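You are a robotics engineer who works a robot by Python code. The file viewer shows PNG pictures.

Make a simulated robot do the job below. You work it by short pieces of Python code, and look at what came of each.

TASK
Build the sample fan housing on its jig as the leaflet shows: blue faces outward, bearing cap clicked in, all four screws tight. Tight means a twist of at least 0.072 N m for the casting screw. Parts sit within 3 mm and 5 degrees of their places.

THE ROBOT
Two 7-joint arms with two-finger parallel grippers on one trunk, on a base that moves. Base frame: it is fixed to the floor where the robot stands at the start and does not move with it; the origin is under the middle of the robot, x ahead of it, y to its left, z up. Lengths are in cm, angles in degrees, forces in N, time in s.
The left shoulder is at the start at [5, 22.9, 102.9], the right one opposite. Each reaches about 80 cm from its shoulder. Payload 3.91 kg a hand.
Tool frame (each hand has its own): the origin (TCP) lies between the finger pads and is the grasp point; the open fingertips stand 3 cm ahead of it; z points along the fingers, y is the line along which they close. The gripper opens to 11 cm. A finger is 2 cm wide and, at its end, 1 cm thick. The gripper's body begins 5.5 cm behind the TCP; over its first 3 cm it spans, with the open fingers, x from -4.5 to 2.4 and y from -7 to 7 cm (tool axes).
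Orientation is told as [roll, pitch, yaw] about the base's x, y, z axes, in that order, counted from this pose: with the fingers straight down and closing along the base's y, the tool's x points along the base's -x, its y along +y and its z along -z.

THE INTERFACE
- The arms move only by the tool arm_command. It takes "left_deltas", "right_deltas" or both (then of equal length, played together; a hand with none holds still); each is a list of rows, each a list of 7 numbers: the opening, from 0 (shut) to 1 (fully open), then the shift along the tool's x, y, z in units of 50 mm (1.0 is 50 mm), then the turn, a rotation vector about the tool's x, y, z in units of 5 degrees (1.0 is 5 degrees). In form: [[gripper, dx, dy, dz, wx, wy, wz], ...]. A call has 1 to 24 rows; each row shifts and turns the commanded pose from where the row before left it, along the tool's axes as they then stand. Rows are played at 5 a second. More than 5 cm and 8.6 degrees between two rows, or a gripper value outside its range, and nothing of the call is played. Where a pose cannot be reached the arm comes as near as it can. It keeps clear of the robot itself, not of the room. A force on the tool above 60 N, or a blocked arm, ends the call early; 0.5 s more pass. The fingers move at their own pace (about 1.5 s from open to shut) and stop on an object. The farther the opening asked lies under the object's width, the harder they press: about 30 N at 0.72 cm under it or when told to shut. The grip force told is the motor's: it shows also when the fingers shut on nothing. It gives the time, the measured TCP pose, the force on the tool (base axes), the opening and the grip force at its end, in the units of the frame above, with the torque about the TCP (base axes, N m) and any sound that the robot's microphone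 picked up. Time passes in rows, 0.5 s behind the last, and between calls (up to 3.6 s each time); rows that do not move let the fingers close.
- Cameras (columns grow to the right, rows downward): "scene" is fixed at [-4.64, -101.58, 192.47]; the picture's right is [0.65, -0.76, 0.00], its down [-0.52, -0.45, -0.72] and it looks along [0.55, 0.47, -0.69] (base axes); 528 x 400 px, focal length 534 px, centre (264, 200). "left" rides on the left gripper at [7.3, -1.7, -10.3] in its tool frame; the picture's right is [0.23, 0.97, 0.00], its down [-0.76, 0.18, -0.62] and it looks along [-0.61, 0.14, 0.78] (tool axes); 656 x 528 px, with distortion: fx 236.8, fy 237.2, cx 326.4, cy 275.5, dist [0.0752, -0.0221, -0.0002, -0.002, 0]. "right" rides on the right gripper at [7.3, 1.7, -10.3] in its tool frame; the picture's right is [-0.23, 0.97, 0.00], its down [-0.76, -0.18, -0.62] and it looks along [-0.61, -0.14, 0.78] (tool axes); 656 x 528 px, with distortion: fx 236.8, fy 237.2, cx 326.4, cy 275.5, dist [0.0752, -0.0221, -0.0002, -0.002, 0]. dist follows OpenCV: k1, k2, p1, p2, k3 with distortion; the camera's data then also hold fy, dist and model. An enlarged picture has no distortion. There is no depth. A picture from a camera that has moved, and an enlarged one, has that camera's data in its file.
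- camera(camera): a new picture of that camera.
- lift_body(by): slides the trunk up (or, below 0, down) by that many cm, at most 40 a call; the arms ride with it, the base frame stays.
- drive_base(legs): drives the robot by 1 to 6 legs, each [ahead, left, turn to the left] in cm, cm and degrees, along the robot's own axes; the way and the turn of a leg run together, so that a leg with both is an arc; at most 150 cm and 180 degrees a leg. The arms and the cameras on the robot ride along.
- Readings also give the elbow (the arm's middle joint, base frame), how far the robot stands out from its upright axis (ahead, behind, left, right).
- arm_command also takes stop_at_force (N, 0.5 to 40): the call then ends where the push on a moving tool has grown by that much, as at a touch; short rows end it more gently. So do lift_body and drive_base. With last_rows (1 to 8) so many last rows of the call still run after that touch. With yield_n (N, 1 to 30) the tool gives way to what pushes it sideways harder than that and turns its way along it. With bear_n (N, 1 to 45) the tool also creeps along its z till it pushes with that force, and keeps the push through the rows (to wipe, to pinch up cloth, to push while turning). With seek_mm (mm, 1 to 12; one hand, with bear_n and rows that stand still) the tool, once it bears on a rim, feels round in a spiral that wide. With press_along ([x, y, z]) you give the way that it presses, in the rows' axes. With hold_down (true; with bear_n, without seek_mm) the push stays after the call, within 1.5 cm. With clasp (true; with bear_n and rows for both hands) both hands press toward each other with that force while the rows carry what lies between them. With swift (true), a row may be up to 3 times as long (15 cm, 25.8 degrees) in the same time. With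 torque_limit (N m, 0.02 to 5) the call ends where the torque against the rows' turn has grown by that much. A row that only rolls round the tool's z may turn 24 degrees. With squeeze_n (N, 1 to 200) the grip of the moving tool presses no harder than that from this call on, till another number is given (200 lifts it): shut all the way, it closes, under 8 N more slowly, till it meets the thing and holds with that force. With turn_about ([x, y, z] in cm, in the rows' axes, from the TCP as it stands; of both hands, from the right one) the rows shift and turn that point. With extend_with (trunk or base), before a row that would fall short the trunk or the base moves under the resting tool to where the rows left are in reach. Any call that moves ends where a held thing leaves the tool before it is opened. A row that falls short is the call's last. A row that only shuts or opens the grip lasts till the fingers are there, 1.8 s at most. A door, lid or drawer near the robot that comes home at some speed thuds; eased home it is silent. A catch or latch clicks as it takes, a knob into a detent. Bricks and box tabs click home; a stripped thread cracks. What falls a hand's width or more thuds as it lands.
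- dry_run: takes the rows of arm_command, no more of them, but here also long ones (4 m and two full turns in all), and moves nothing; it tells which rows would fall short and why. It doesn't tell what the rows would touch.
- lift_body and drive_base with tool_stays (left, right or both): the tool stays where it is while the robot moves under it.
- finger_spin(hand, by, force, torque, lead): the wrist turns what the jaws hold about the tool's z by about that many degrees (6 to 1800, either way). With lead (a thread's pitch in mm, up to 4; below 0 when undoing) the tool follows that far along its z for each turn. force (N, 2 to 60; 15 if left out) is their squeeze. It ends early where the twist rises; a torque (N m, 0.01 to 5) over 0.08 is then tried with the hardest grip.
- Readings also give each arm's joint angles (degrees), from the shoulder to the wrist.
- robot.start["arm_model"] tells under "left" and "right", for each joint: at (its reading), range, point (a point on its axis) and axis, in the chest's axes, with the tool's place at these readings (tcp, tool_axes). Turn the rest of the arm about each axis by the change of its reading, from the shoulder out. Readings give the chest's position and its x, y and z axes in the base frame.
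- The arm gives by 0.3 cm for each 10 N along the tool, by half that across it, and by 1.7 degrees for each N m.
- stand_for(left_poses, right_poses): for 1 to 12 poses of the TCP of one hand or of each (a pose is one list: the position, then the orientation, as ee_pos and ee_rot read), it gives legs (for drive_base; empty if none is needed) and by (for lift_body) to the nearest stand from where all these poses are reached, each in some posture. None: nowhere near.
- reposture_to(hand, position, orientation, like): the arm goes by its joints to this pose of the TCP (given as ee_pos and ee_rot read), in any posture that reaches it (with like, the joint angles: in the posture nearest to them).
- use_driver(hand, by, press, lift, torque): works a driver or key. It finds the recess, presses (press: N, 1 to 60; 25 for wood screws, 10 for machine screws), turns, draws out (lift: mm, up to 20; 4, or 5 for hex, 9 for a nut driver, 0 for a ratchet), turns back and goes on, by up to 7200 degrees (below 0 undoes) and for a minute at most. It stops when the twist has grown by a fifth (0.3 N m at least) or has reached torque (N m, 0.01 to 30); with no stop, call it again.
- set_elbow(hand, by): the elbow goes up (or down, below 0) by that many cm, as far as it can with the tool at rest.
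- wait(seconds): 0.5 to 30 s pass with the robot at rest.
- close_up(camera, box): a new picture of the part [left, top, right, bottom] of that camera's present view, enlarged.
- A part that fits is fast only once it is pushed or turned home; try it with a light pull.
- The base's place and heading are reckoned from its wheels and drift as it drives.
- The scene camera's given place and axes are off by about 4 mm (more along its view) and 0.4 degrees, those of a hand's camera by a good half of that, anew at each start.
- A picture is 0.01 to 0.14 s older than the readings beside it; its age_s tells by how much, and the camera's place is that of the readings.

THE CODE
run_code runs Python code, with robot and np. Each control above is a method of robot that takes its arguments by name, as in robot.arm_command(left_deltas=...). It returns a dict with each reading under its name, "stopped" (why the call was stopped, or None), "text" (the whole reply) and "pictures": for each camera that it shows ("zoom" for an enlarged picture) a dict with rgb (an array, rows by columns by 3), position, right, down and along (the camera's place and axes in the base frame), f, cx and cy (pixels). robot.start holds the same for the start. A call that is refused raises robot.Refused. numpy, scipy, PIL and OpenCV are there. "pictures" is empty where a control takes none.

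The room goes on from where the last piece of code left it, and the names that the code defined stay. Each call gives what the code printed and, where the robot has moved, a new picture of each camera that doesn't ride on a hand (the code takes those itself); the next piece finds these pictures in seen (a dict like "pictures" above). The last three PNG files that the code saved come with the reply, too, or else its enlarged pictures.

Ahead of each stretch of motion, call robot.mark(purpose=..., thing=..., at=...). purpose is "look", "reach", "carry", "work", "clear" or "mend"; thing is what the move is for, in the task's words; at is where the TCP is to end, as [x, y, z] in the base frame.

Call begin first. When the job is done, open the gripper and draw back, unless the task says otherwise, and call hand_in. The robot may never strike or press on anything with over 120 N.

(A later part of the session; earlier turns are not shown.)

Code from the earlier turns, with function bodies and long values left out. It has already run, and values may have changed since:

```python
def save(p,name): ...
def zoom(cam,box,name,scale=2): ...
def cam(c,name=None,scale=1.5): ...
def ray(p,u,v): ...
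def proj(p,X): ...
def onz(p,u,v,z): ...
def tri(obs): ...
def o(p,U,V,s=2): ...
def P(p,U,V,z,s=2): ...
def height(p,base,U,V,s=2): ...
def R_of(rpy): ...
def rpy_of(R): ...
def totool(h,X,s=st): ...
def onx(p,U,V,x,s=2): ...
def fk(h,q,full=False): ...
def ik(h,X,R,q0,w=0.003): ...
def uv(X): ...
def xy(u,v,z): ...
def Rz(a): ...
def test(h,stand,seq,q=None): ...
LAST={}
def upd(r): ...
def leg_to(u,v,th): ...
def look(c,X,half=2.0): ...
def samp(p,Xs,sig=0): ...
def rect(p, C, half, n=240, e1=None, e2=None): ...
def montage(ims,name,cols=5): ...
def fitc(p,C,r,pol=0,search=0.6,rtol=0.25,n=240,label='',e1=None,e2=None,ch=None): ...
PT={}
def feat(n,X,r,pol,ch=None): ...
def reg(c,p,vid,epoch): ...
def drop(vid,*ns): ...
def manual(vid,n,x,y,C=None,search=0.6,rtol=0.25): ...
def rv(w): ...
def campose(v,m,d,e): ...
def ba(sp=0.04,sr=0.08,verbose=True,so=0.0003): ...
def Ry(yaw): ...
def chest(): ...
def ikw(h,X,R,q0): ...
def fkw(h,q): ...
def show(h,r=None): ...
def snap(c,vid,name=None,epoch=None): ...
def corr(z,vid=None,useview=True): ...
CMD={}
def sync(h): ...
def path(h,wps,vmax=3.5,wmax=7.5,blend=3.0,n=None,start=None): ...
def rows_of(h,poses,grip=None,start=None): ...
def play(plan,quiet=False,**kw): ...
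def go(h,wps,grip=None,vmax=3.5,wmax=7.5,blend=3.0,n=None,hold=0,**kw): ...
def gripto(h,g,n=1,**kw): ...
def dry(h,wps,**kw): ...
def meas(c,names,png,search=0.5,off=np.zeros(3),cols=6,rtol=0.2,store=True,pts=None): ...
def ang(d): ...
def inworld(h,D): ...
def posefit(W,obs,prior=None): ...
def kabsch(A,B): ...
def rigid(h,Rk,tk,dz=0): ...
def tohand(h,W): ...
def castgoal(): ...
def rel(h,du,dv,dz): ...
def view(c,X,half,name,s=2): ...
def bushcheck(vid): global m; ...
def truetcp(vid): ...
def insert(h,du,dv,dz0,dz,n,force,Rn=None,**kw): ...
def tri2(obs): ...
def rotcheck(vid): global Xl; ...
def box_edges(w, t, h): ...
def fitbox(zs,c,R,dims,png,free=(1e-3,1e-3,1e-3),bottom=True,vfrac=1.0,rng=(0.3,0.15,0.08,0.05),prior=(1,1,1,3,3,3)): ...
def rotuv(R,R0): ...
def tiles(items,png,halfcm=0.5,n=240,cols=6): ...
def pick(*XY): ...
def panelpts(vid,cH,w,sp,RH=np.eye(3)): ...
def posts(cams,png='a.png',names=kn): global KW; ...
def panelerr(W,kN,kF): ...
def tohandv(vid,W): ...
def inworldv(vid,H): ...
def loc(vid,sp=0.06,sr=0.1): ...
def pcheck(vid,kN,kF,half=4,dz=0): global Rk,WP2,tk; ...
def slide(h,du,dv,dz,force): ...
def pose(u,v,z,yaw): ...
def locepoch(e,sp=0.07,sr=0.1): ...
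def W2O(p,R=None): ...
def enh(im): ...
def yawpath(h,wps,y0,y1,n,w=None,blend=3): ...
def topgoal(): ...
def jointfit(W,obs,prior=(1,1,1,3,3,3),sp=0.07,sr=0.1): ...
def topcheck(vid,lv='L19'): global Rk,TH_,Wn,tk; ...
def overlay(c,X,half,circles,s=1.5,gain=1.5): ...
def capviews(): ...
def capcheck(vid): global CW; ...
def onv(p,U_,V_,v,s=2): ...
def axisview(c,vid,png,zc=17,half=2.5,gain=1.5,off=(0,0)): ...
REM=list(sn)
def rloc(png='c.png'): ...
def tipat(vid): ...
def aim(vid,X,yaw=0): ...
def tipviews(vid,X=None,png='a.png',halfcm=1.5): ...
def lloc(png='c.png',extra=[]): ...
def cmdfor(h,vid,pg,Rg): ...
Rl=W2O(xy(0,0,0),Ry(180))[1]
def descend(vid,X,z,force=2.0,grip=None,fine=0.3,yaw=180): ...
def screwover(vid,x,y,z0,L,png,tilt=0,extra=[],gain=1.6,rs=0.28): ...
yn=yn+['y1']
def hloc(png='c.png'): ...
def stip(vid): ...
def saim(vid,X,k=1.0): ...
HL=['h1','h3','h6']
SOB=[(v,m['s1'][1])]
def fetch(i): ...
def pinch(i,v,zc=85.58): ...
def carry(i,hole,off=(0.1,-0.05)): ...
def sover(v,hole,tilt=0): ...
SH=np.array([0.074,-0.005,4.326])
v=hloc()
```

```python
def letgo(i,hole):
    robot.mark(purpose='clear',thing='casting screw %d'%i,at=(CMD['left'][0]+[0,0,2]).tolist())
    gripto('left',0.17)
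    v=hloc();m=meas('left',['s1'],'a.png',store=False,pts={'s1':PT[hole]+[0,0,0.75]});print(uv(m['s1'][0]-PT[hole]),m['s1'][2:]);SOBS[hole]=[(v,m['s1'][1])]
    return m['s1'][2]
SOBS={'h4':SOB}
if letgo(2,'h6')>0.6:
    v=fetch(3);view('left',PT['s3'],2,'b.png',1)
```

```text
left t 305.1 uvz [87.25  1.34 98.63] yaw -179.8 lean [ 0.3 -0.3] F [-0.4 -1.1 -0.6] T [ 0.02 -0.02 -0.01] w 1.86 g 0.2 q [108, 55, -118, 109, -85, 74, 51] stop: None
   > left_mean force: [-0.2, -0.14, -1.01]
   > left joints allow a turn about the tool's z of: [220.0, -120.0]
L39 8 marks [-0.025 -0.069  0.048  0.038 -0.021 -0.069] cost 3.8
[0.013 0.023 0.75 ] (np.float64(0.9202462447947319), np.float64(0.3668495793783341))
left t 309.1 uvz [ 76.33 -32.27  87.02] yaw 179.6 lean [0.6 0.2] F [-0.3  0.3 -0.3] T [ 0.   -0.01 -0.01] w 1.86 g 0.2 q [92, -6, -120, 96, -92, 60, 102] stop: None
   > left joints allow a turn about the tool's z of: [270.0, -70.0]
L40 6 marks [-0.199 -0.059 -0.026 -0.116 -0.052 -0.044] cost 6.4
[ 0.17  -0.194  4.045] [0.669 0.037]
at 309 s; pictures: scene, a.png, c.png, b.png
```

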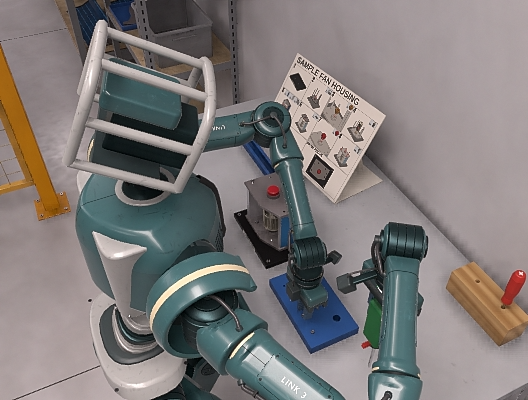

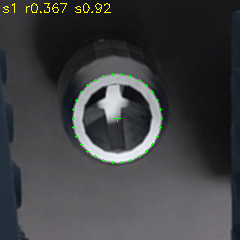

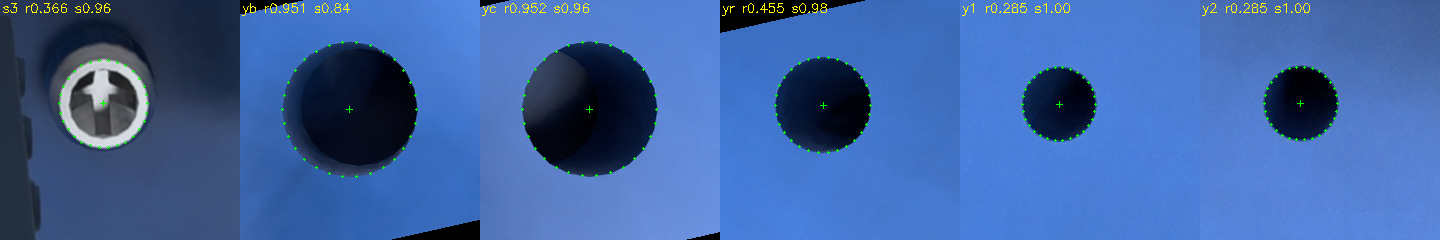

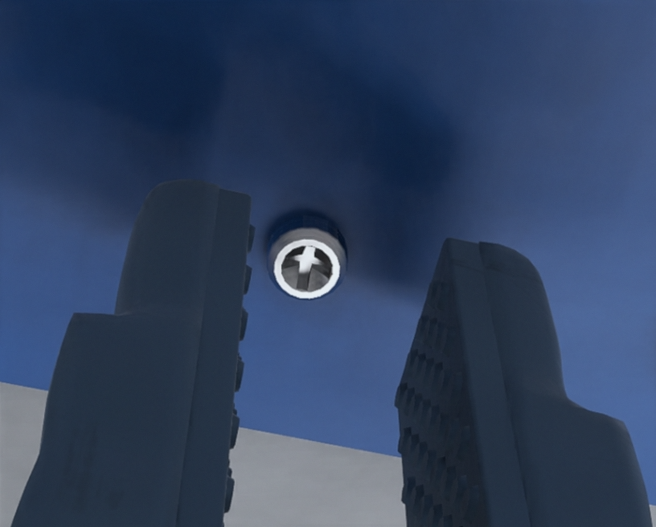

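```python
print([ (k,uv(np.array(LAST[k])).round(1)) for k in LAST if 'elbow' in k])
v=pinch(3,v)
```

```text
[('left_elbow', array([ 79.4,  -6.5, 121. ])), ('right_elbow', array([ 60.2, -76.8, 121.4]))]
left t 311.1 uvz [ 76.17 -31.94  85.53] yaw -179.8 lean [-0.3 -0. ] F [-0.5 -0.6  0.6] T [0. 0. 0.] w 1.86 g 0.0 q [91, -6, -121, 96, -92, 59, 102] stop: stopped in row 6 (left hand): the force on the tool changed by as much as was asked; the commanded pose now lies on the row's line, as far along as the tool got
   > left joints allow a turn about the tool's z of: [270.0, -70.0]
   > stopped in row 6 (left hand): the force on the tool changed by as much as was asked; the commanded pose now lies on the row's line, as far along as the tool got
L41 5 marks [-0.033 -0.024 -0.079 -0.123 -0.114 -0.087] cost 4.9
[-0.025  0.216  2.617] [-0.154 -0.083]
at 311 s; pictures: scene, c.png, b.png
```

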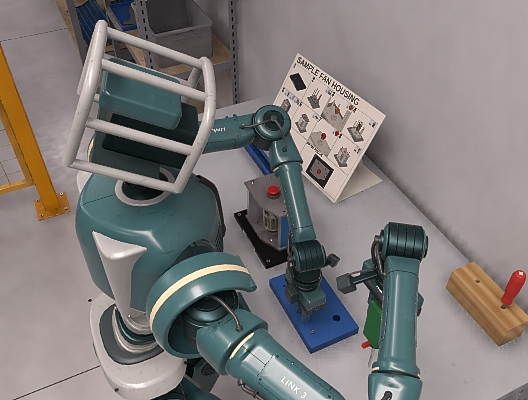

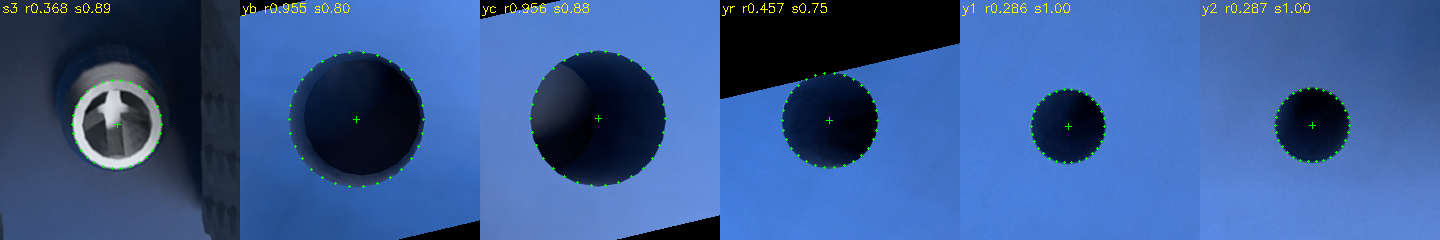

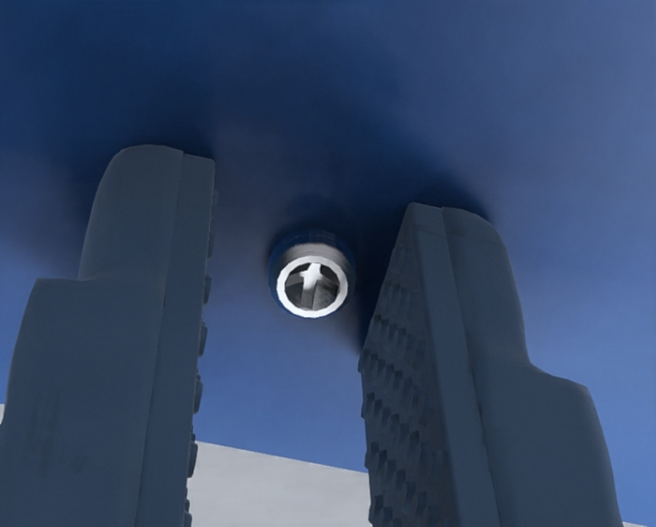

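```python
play({'left':([rel('left',0,-0.15,0.0)],None)})
def pinch2(i):
    n='s%d'%i
    v=lloc('c.png');p,R=truetcp(v);e=uv(p-PT[n]);print(e,np.degrees(uv(R[:,2]))[:2])
    if abs(e[0])<0.3 and abs(e[1])<0.13 and e[2]<2.68:
        gripto('left',0.0,squeeze_n=7)
        if n in REM: REM.remove(n)
        v=lloc('c.png');p,R=truetcp(v);print('in hand',R.T@(PT[n]-p))
    view('left',PT[n],2,'b.png',1)
    return v
v=pinch2(3)
```

```text
left t 311.7 uvz [ 76.03 -32.11  85.8 ] yaw -179.8 lean [-0.3 -0. ] F [-0.6 -0.1  1. ] T [-0.04  0.02  0.03] w 1.86 g 0.0 q [91, -6, -121, 96, -92, 59, 102] stop: None
   > left joints allow a turn about the tool's z of: [270.0, -70.0]
L42 5 marks [-0.208  0.014  0.058 -0.066 -0.075 -0.072] cost 6.3
[-0.062  0.076  2.703] [-0.115 -0.081]
at 312 s; pictures: scene, c.png, b.png
```

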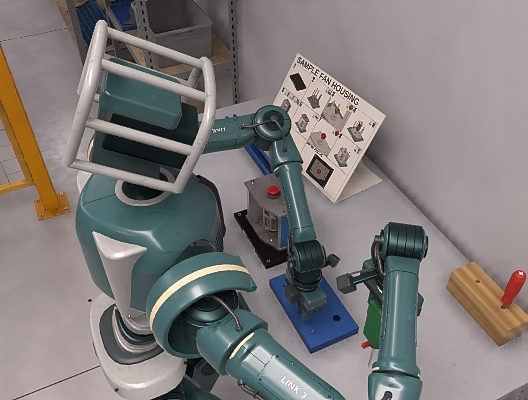

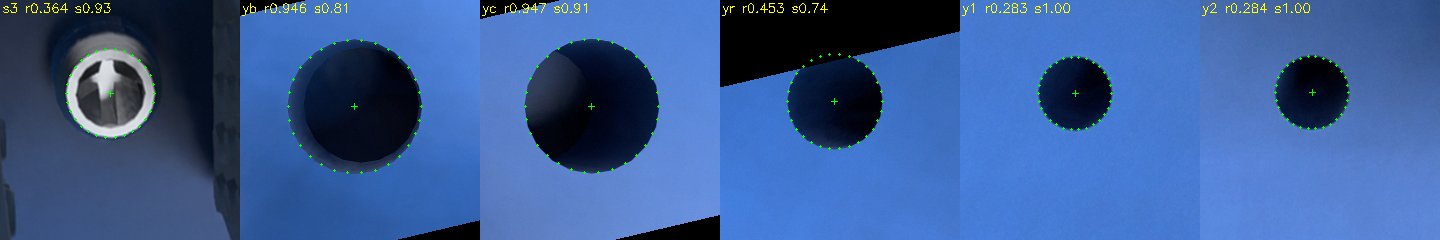

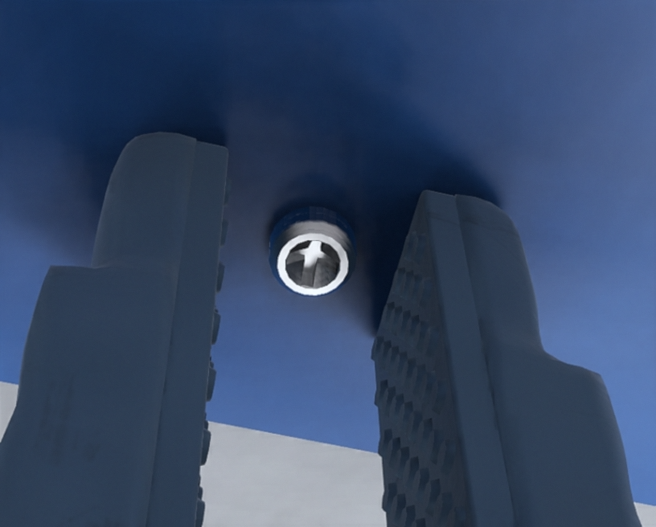

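```python
play({'left':([rel('left',0,-0.04,-0.06)],None)})
v=pinch2(3)
```

```text
left t 312.1 uvz [ 76.11 -32.13  85.64] yaw -179.8 lean [-0.3 -0. ] F [-0.4  0.5 -0.2] T [0.01 0.01 0.  ] w 1.86 g 0.0 q [90, -6, -121, 96, -92, 59, 102] stop: None
   > left joints allow a turn about the tool's z of: [270.0, -70.0]
L43 5 marks [-0.003 -0.021  0.093 -0.079 -0.173 -0.152] cost 6.2
[-0.065  0.064  2.614] [-0.142 -0.078]
left t 313.3 uvz [ 76.15 -32.15  85.65] yaw -179.8 lean [-0.3 -0. ] F [-0.3 -0.8 -0.6] T [ 0.02 -0.05 -0.02] w 0.8 g 18.5 q [90, -6, -121, 96, -92, 59, 102] stop: None
   > left_mean force: [0.35, -0.04, 0.2]
   > left joints allow a turn about the tool's z of: [270.0, -70.0]
L44 4 marks [ 0.004 -0.028  0.104 -0.087 -0.075 -0.147] cost 3.9
in hand [0.023 0.034 2.625]
at 313 s; pictures: scene, c.png, b.png
```

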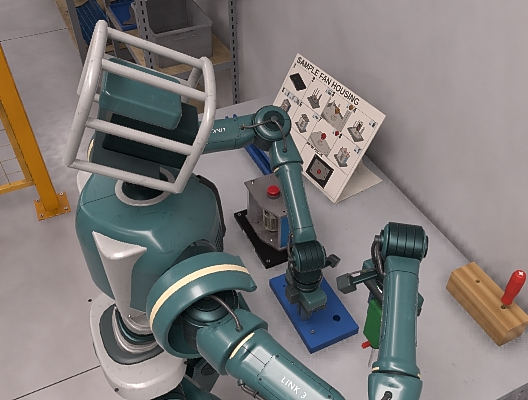

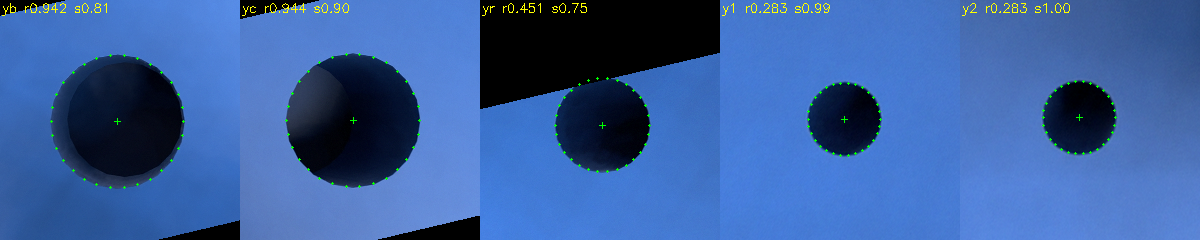

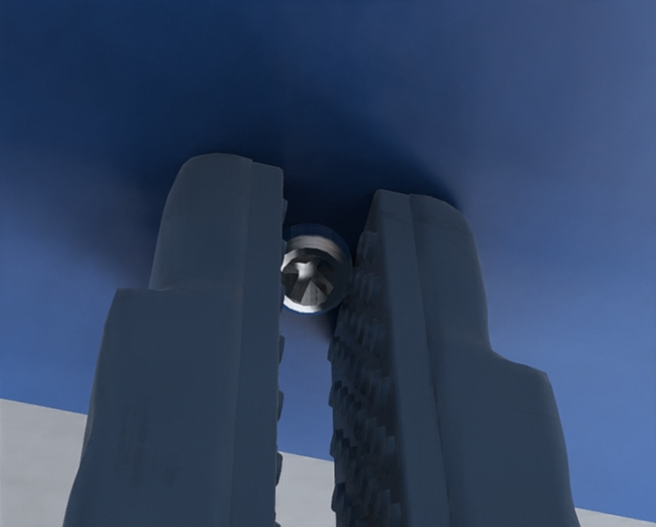

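```python
SH=np.array([0.023,-0.005,4.325])
v=carry(3,'h1',off=(-0.03,-0.05))
```

```text
left t 318.1 uvz [ 87.27  -6.74 100.16] yaw -179.8 lean [-0.3 -0. ] F [ 0.8 -0.3 -1.4] T [-0.02 -0.02  0.  ] w 0.8 g 18.4 q [106, 43, -113, 109, -82, 75, 62] stop: None
   > left joints allow a turn about the tool's z of: [230.0, -110.0]
L45 8 marks [ 0.005 -0.045  0.06  -0.009 -0.043 -0.065] cost 1.9
h1 [-0.022  0.036  0.   ] (np.float64(0.9576382241398165), np.float64(0.3366357011572207))
[-0.204  0.106  0.724]
at 318 s; pictures: scene, c.png, a.png, b.png
```

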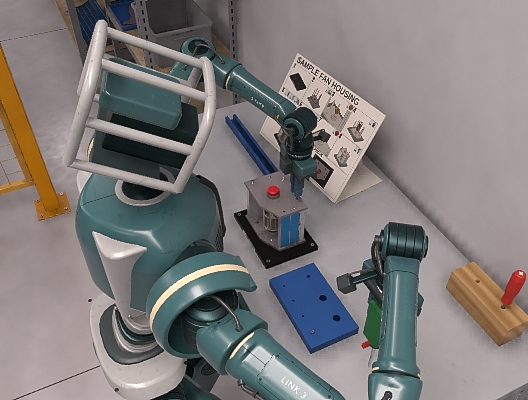

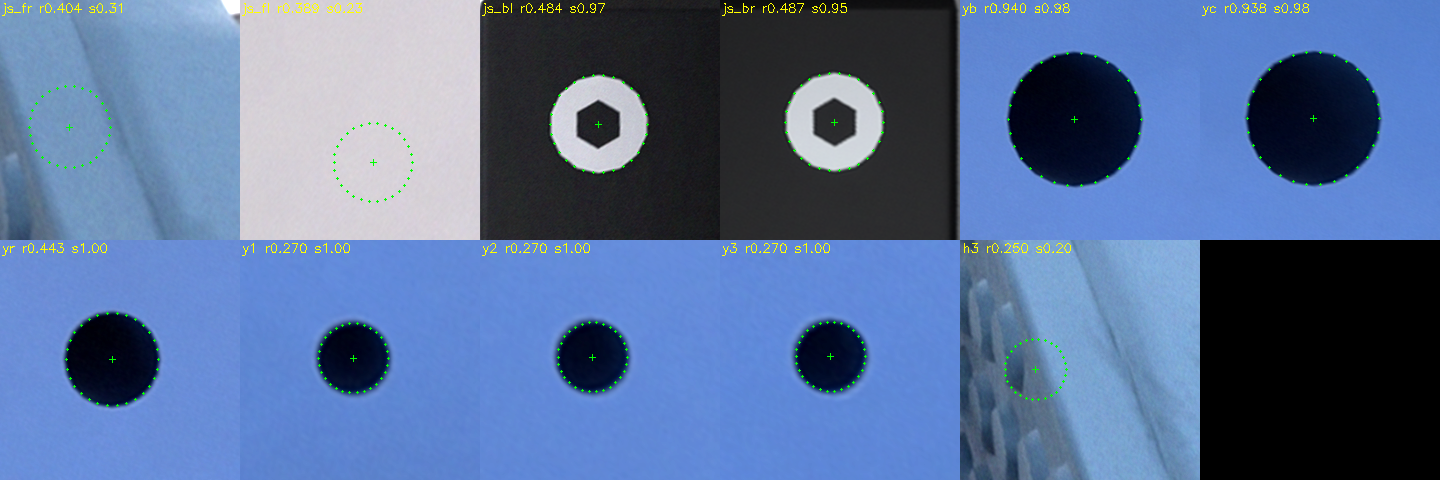

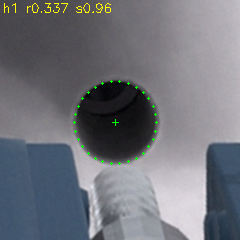

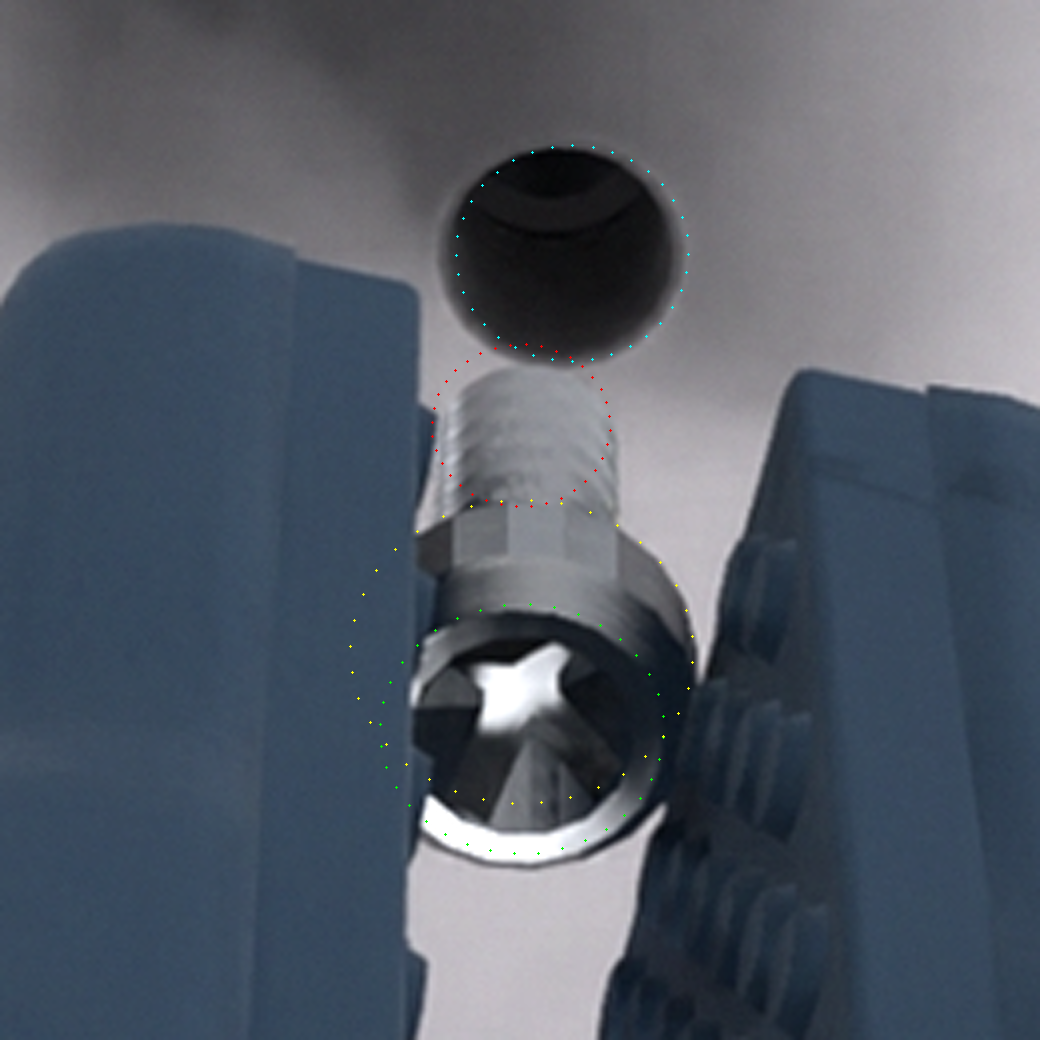

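```python
SH[:2]=[-0.035,0.02];PT['h1']=PT['h1']+xy(-0.022,0.036,0)
go('left',[saim(v,PT['h1']+[0,0,0.12],0.65)],n=2)
v=hloc();print(uv(stip(v)-PT['h1']));sover(v,'h1')
```

```text
left t 319.0 uvz [87.39 -6.81 99.46] yaw 179.9 lean [0.  0.2] F [ 0.1 -0.4 -0.3] T [0.03 0.03 0.01] w 0.8 g 18.6 q [105, 42, -114, 108, -83, 74, 62] stop: None
   > left joints allow a turn about the tool's z of: [230.0, -110.0]
L46 8 marks [ 0.058 -0.03   0.039 -0.064 -0.127 -0.151] cost 4.0
[-0.053 -0.15   0.052]
at 319 s; pictures: scene, c.png, b.png
```

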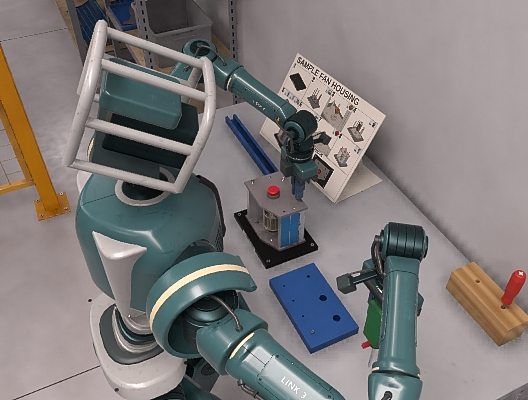

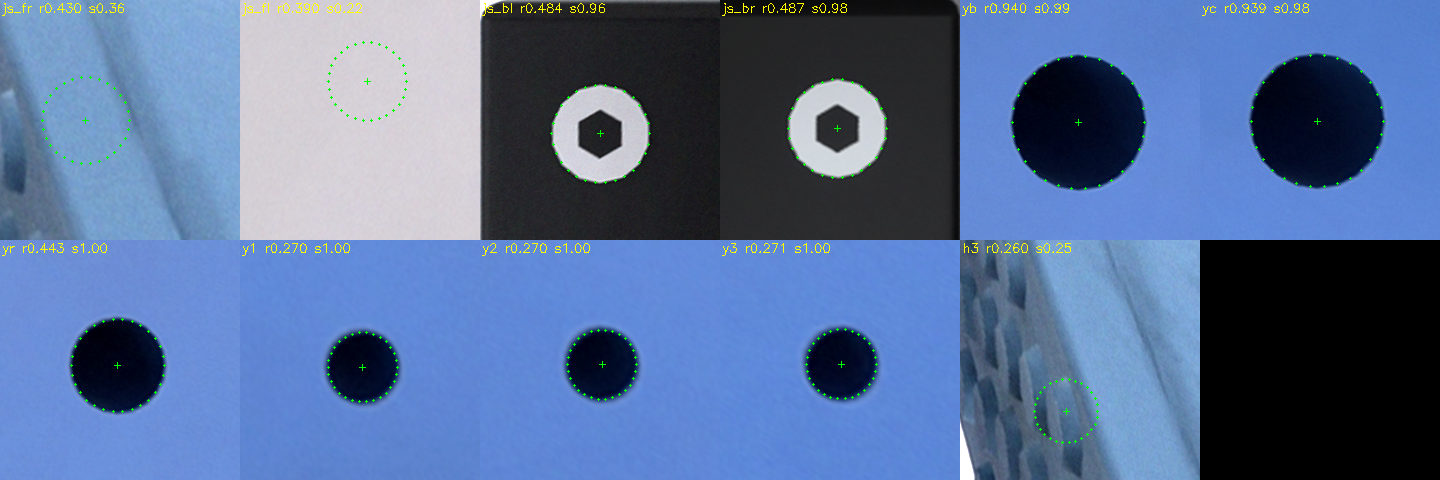

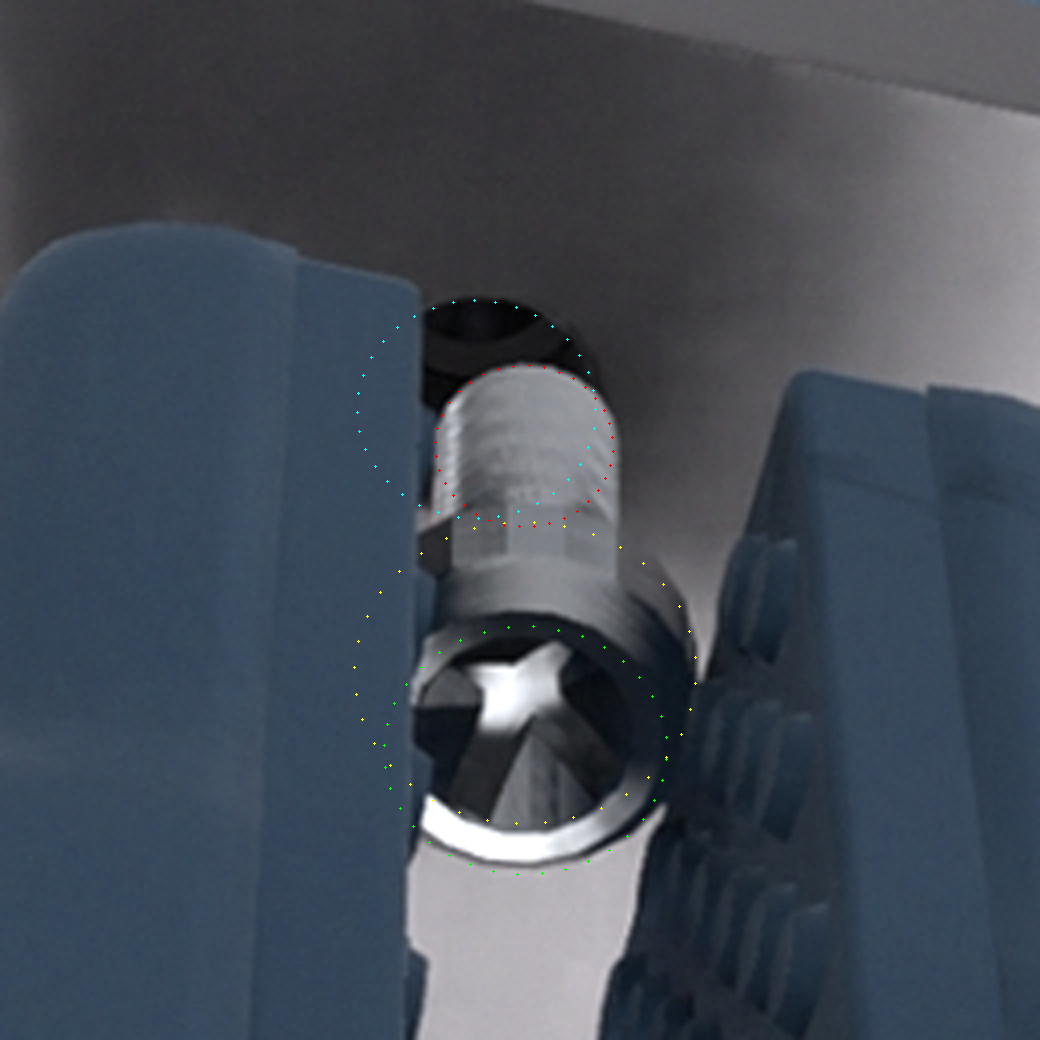

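```python
play({'left':([rel('left',0.04,0.11,0.0)],None)})
v=hloc();e=uv(stip(v)-PT['h1']);print(e)
if np.hypot(e[0],e[1])<0.085:
    insert('left',-e[0]*0.7,-e[1]*0.7,0.05,e[2]+0.95,6,1.5)
    v=hloc();print(uv(stip(v)-PT['h1']))
sover(v,'h1')
```

```text
left t 319.3 uvz [87.54 -6.68 99.58] yaw 179.9 lean [0.  0.2] F [ 0.1  0.5 -0.6] T [ 0.02  0.02 -0.02] w 0.8 g 18.0 q [105, 42, -114, 108, -83, 74, 62] stop: None
   > left joints allow a turn about the tool's z of: [230.0, -110.0]
L47 8 marks [-0.08   0.     0.034 -0.057  0.004 -0.072] cost 2.2
[-0.003 -0.034  0.112]
left t 321.6 uvz [87.33 -6.78 98.56] yaw 179.9 lean [0.  0.2] F [ 0.9  0.6 -1.3] T [ 0.   -0.01 -0.02] w 0.8 g 17.5 q [104, 42, -114, 108, -84, 73, 63] stop: stopped in row 7 (left hand): the force on the tool changed by as much as was asked; the commanded pose now lies on the row's line, as far along as the tool got
   > left joints allow a turn about the tool's z of: [230.0, -110.0]
   > stopped in row 7 (left hand): the force on the tool changed by as much as was asked; the commanded pose now lies on the row's line, as far along as the tool got
L48 8 marks [-0.163 -0.025 -0.085 -0.03  -0.074 -0.002] cost 5.1
[-0.054  0.004 -0.975]
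at 322 s; pictures: scene, c.png, b.png
```

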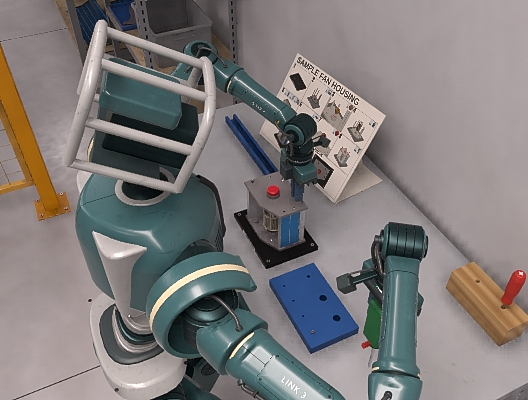

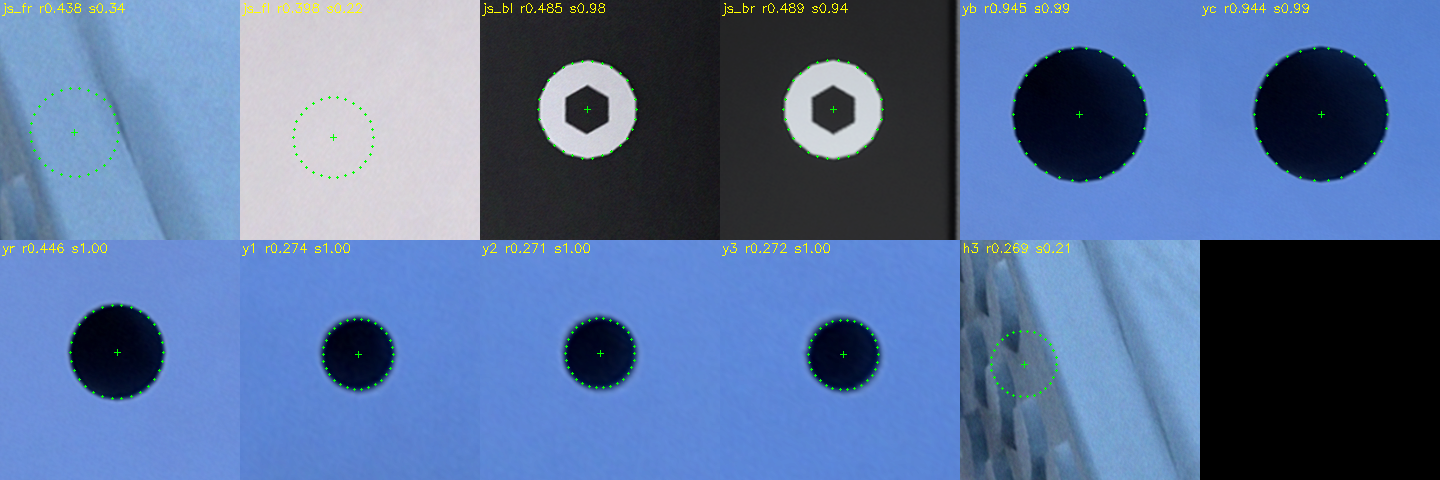

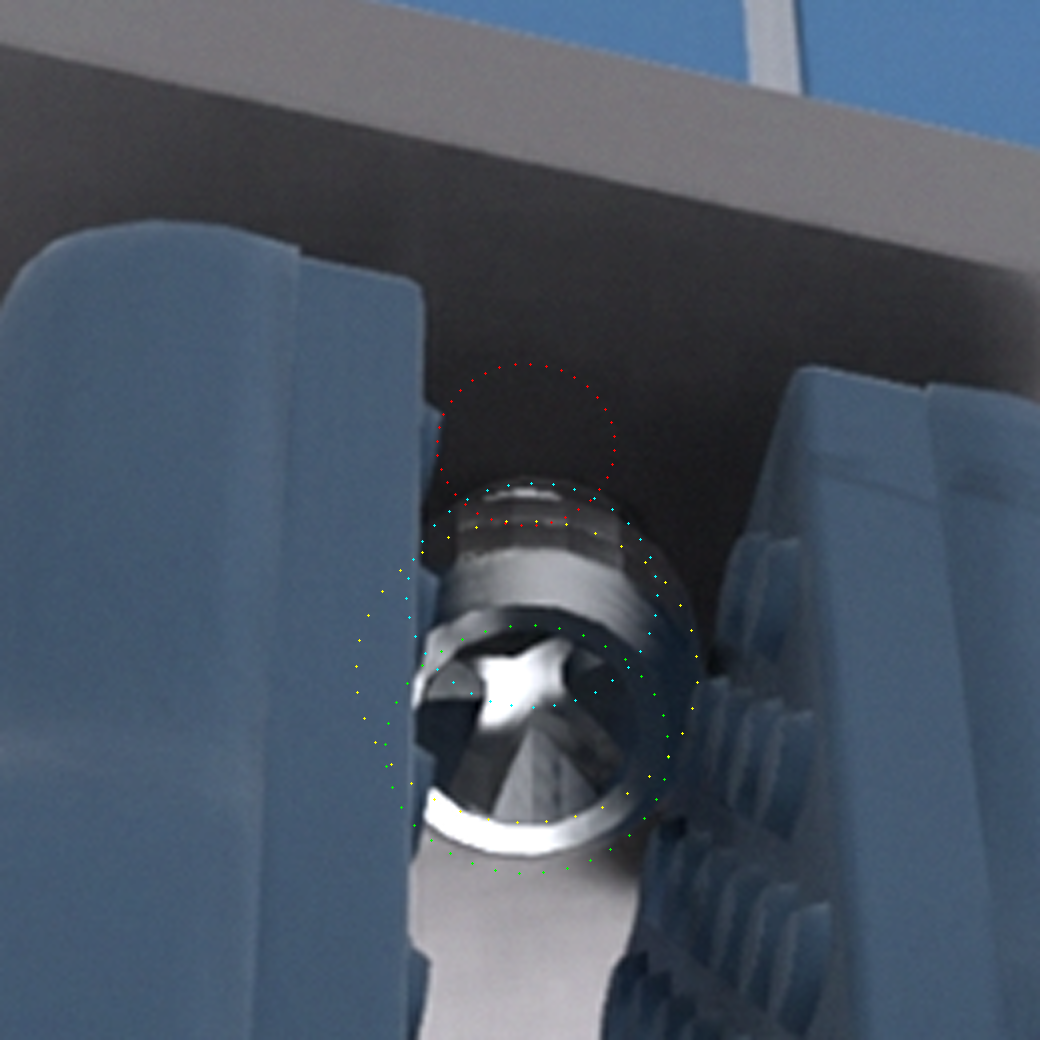

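```python
if letgo(3,'h1')>0.6:
    m=meas('left',['s4'],'b.png',store=False);print(uv(m['s4'][0]-PT['s4']),m['s4'][2:])
    if m['s4'][2]>0.7: PT['s4x']=m['s4'][0]
    v=fetch(4);m=meas('left',['s4'],'b.png',store=False);print(uv(m['s4'][0]-PT['s4']),m['s4'][2:]);view('left',PT['s4'],2,'b.png',1)
```

```text
left t 322.2 uvz [87.46 -6.68 98.63] yaw 179.9 lean [0.  0.2] F [ 1.   0.2 -0.6] T [ 0.    0.   -0.04] w 1.89 g 0.1 q [104, 42, -114, 108, -84, 74, 63] stop: None
   > left_mean force: [0.16, 0.03, 0.21]
   > left joints allow a turn about the tool's z of: [230.0, -110.0]
L49 8 marks [ 0.016 -0.067 -0.065 -0.043  0.018  0.016] cost 1.9
[-0.007  0.02   0.75 ] (np.float64(0.9200680777064982), np.float64(0.3665691980685616))
[-0.086  0.053  0.   ] (np.float64(0.8942850467019163), np.float64(0.3667680696763027))
left t 326.2 uvz [ 76.24 -36.76  86.73] yaw 179.9 lean [ 0.2 -0.2] F [ 1.3 -0.4 -0.4] T [-0.03  0.01  0.01] w 1.89 g 0.0 q [89, -13, -118, 87, -90, 62, 100] stop: None
   > left joints allow a turn about the tool's z of: [270.0, -70.0]
L50 5 marks [-0.118 -0.02   0.032 -0.08  -0.111 -0.07 ] cost 4.4
[0.045 0.332 3.722] [ 0.398 -0.255]
[-0.1    0.054  0.   ] (np.float64(0.9492310007946729), np.float64(0.3648779533488764))
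at 326 s; pictures: scene, a.png, c.png, b.png
```

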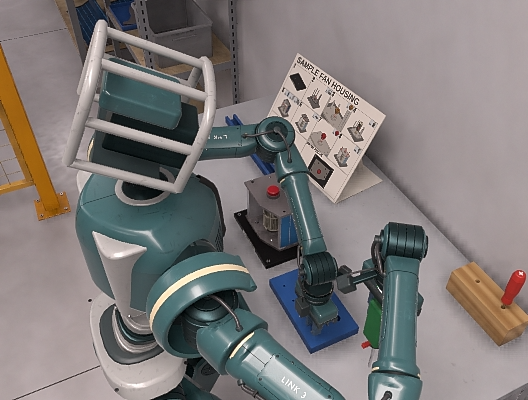

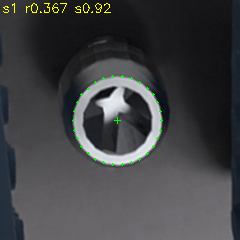

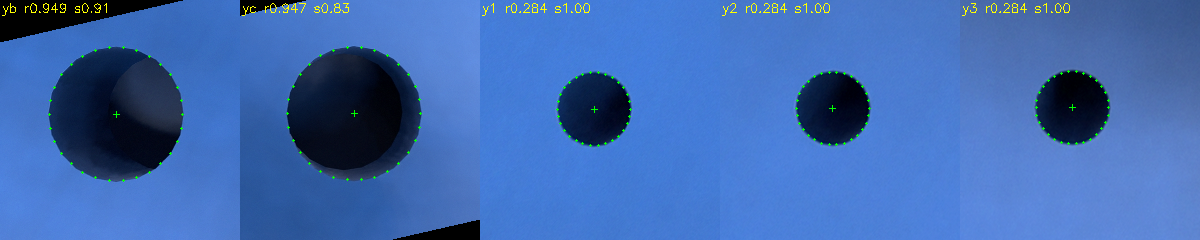

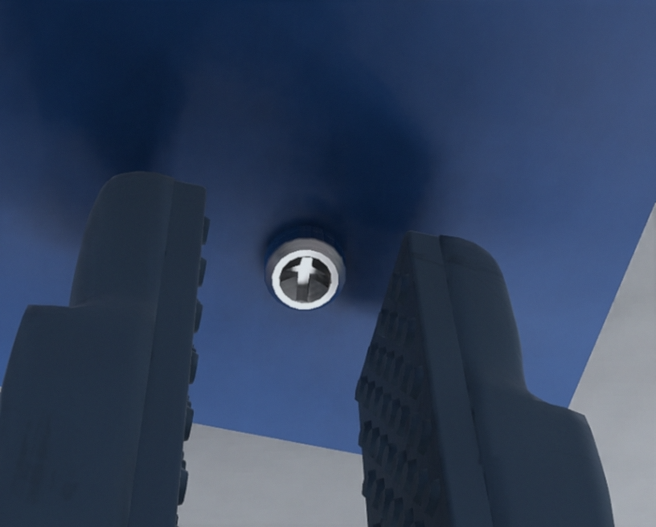

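```python
PT['s4']=m['s4'][0]
descend(v,PT['s4']+xy(0.03,0.09,0),85.53,force=2.0)
v=pinch2(4)
```

```text
left t 327.4 uvz [ 76.07 -37.11  85.84] yaw 179.9 lean [-0.3  0. ] F [ 0.4 -0.9 -0.1] T [0.01 0.01 0.  ] w 1.89 g 0.1 q [88, -14, -118, 86, -90, 62, 99] stop: None
   > left joints allow a turn about the tool's z of: [270.0, -70.0]
L51 5 marks [-0.193  0.     0.035 -0.064 -0.048 -0.028] cost 4.3
[ 0.09  -0.01   2.859] [-0.069 -0.043]
at 327 s; pictures: scene, c.png, b.png
```

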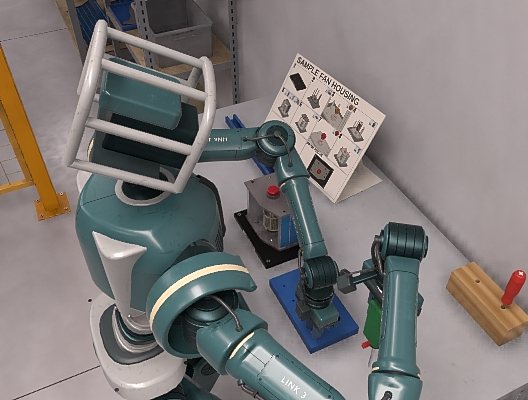

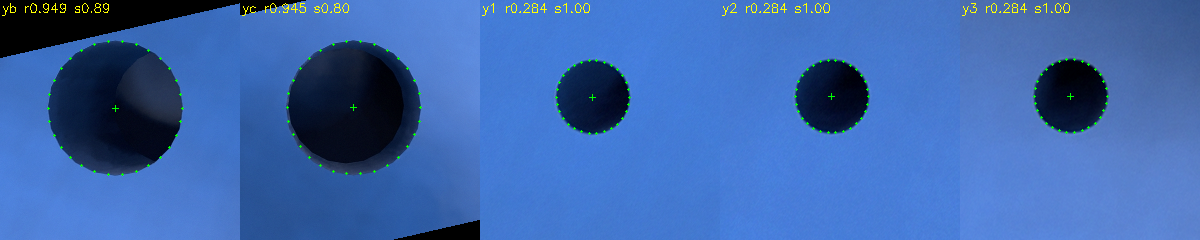

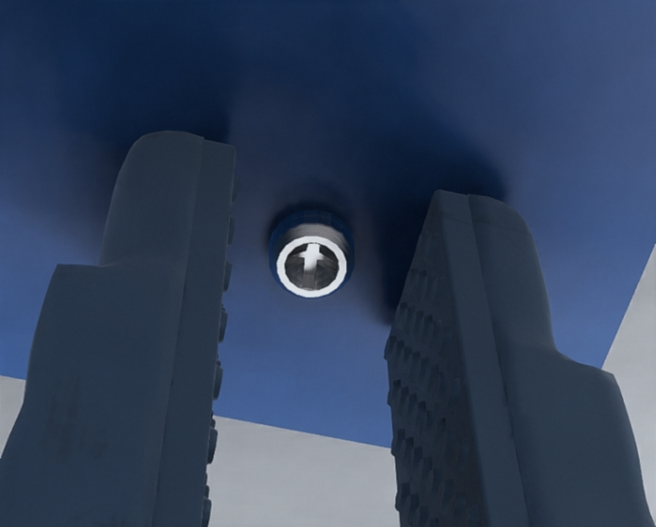

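```python
play({'left':([rel('left',0,0,-0.15),rel('left',0,0,-0.25)],None)},stop_at_force=2)
v=pinch2(4)
```

```text
left t 328.1 uvz [ 76.1  -37.08  85.73] yaw 179.8 lean [-0.3  0. ] F [-0.4 -0.7  1.1] T [-0.01 -0.01 -0.03] w 1.92 g 0.1 q [88, -14, -119, 85, -90, 62, 99] stop: None
   > left joints allow a turn about the tool's z of: [270.0, -70.0]
L52 4 marks [-0.08   0.042  0.113  0.009 -0.036  0.006] cost 3.2
[ 0.137 -0.105  2.603] [-0.133 -0.059]
left t 329.3 uvz [ 76.17 -37.15  85.5 ] yaw 179.9 lean [-0.3  0. ] F [ 1.  -0.6  0. ] T [-0.01 -0.05  0.03] w 0.82 g 13.2 q [88, -14, -119, 85, -90, 62, 99] stop: None
   > left_mean force: [0.17, 0.0, 0.53]
   > left joints allow a turn about the tool's z of: [270.0, -70.0]
L53 4 marks [-0.077  0.057  0.109 -0.036 -0.031 -0.01 ] cost 3.0
in hand [-0.179 -0.079  2.622]
at 329 s; pictures: scene, c.png, b.png
```

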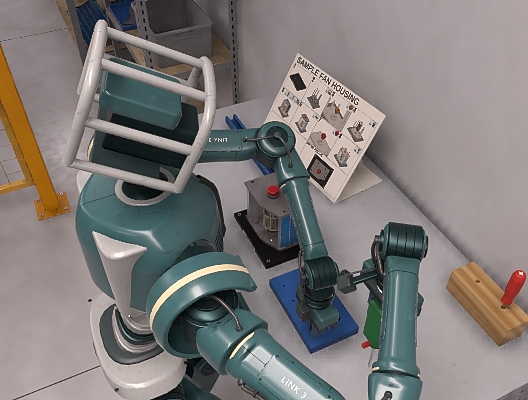

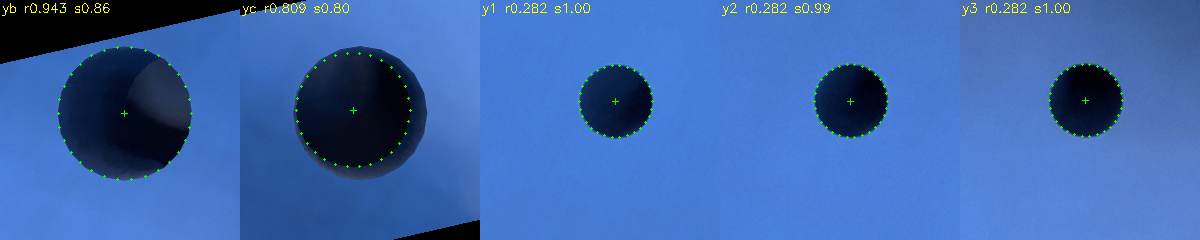

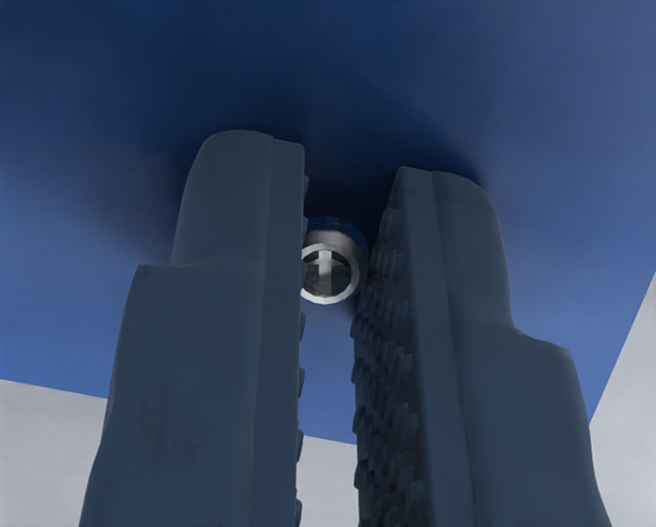

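```python
SH=np.array([-0.175,0.005,4.322])
v=carry(4,'h3',off=(0.08,-0.05))
```

```text
left t 334.0 uvz [82.47 -9.38 99.95] yaw 179.8 lean [-0.2 -0.1] F [0.7 1.  0.5] T [ 0.    0.02 -0.02] w 0.82 g 12.7 q [106, 42, -112, 119, -85, 74, 73] stop: None
   > left joints allow a turn about the tool's z of: [240.0, -100.0]
L54 9 marks [-0.031 -0.045  0.095 -0.014 -0.085 -0.076] cost 3.0
h3 [-0.016  0.036  0.   ] (np.float64(0.5070182140918116), np.float64(0.3240686589549226))
[0.008 0.104 0.402]
at 334 s; pictures: scene, c.png, a.png, b.png
```

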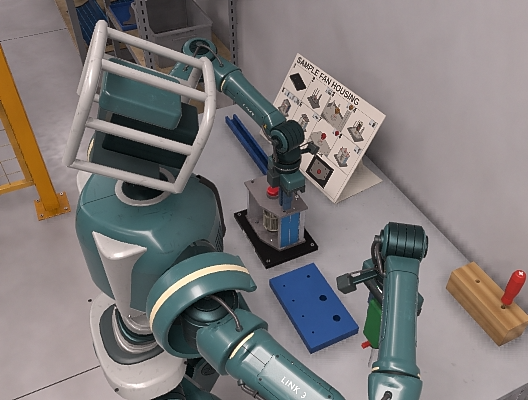

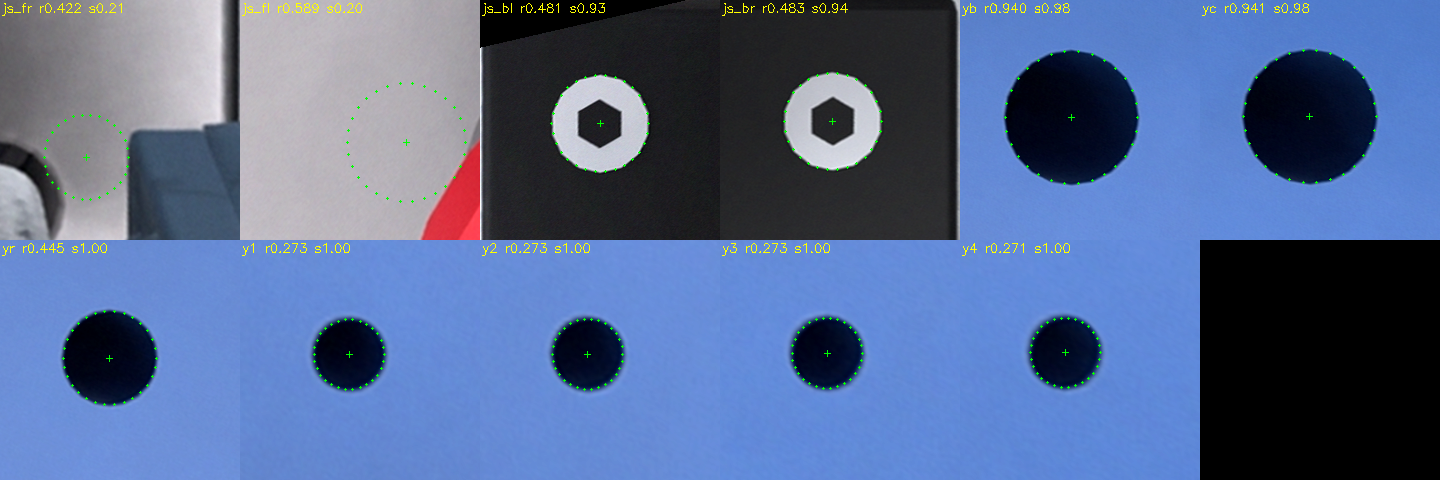

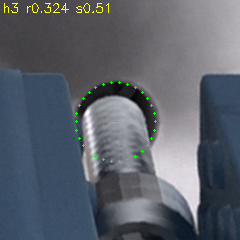

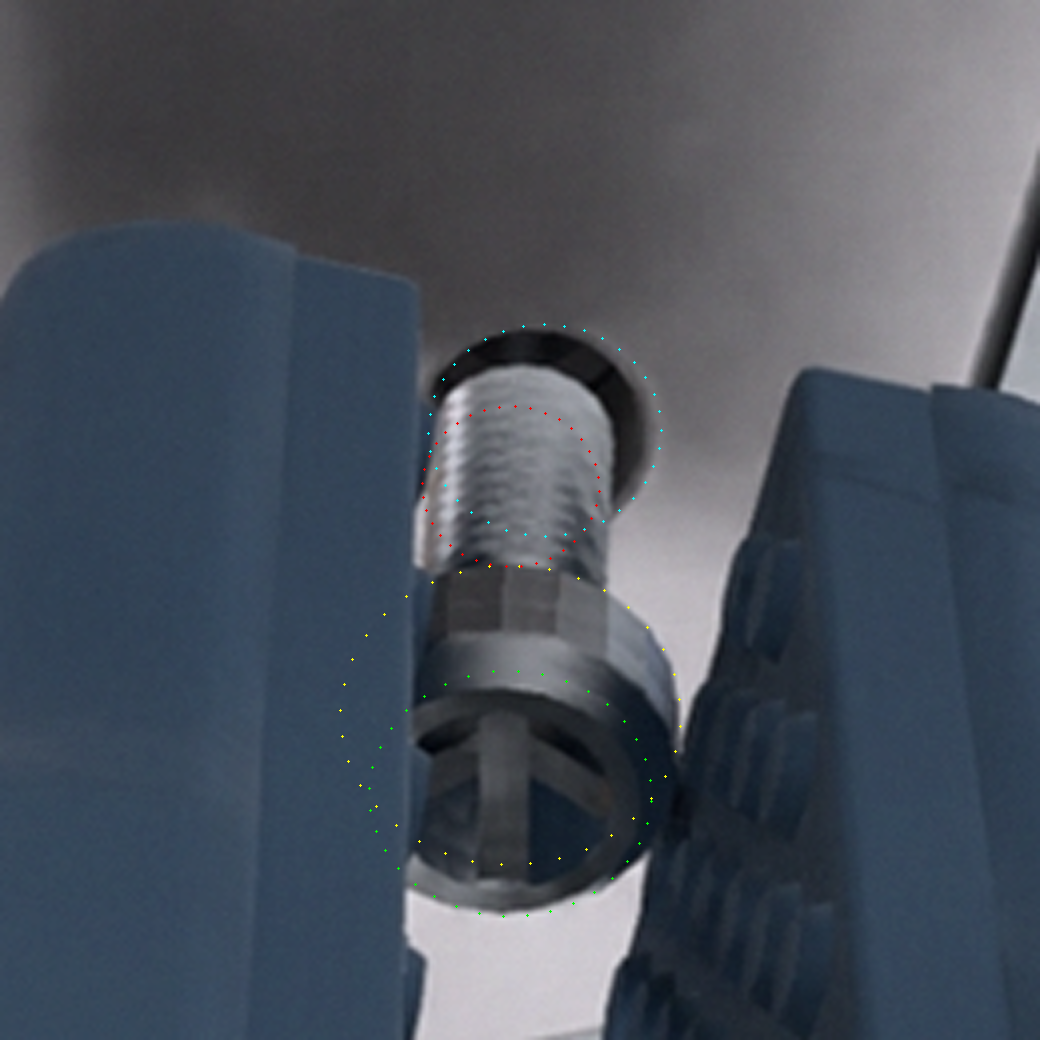

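```python
screwover(v,-0.195,0.01,2.62,1.3,'a.png',rs=0.25,tilt=5.5)
screwover(v,-0.195,0.01,2.62,1.3,'b.png',rs=0.25,tilt=7)
```

```text
at 334 s; pictures: a.png, b.png
```

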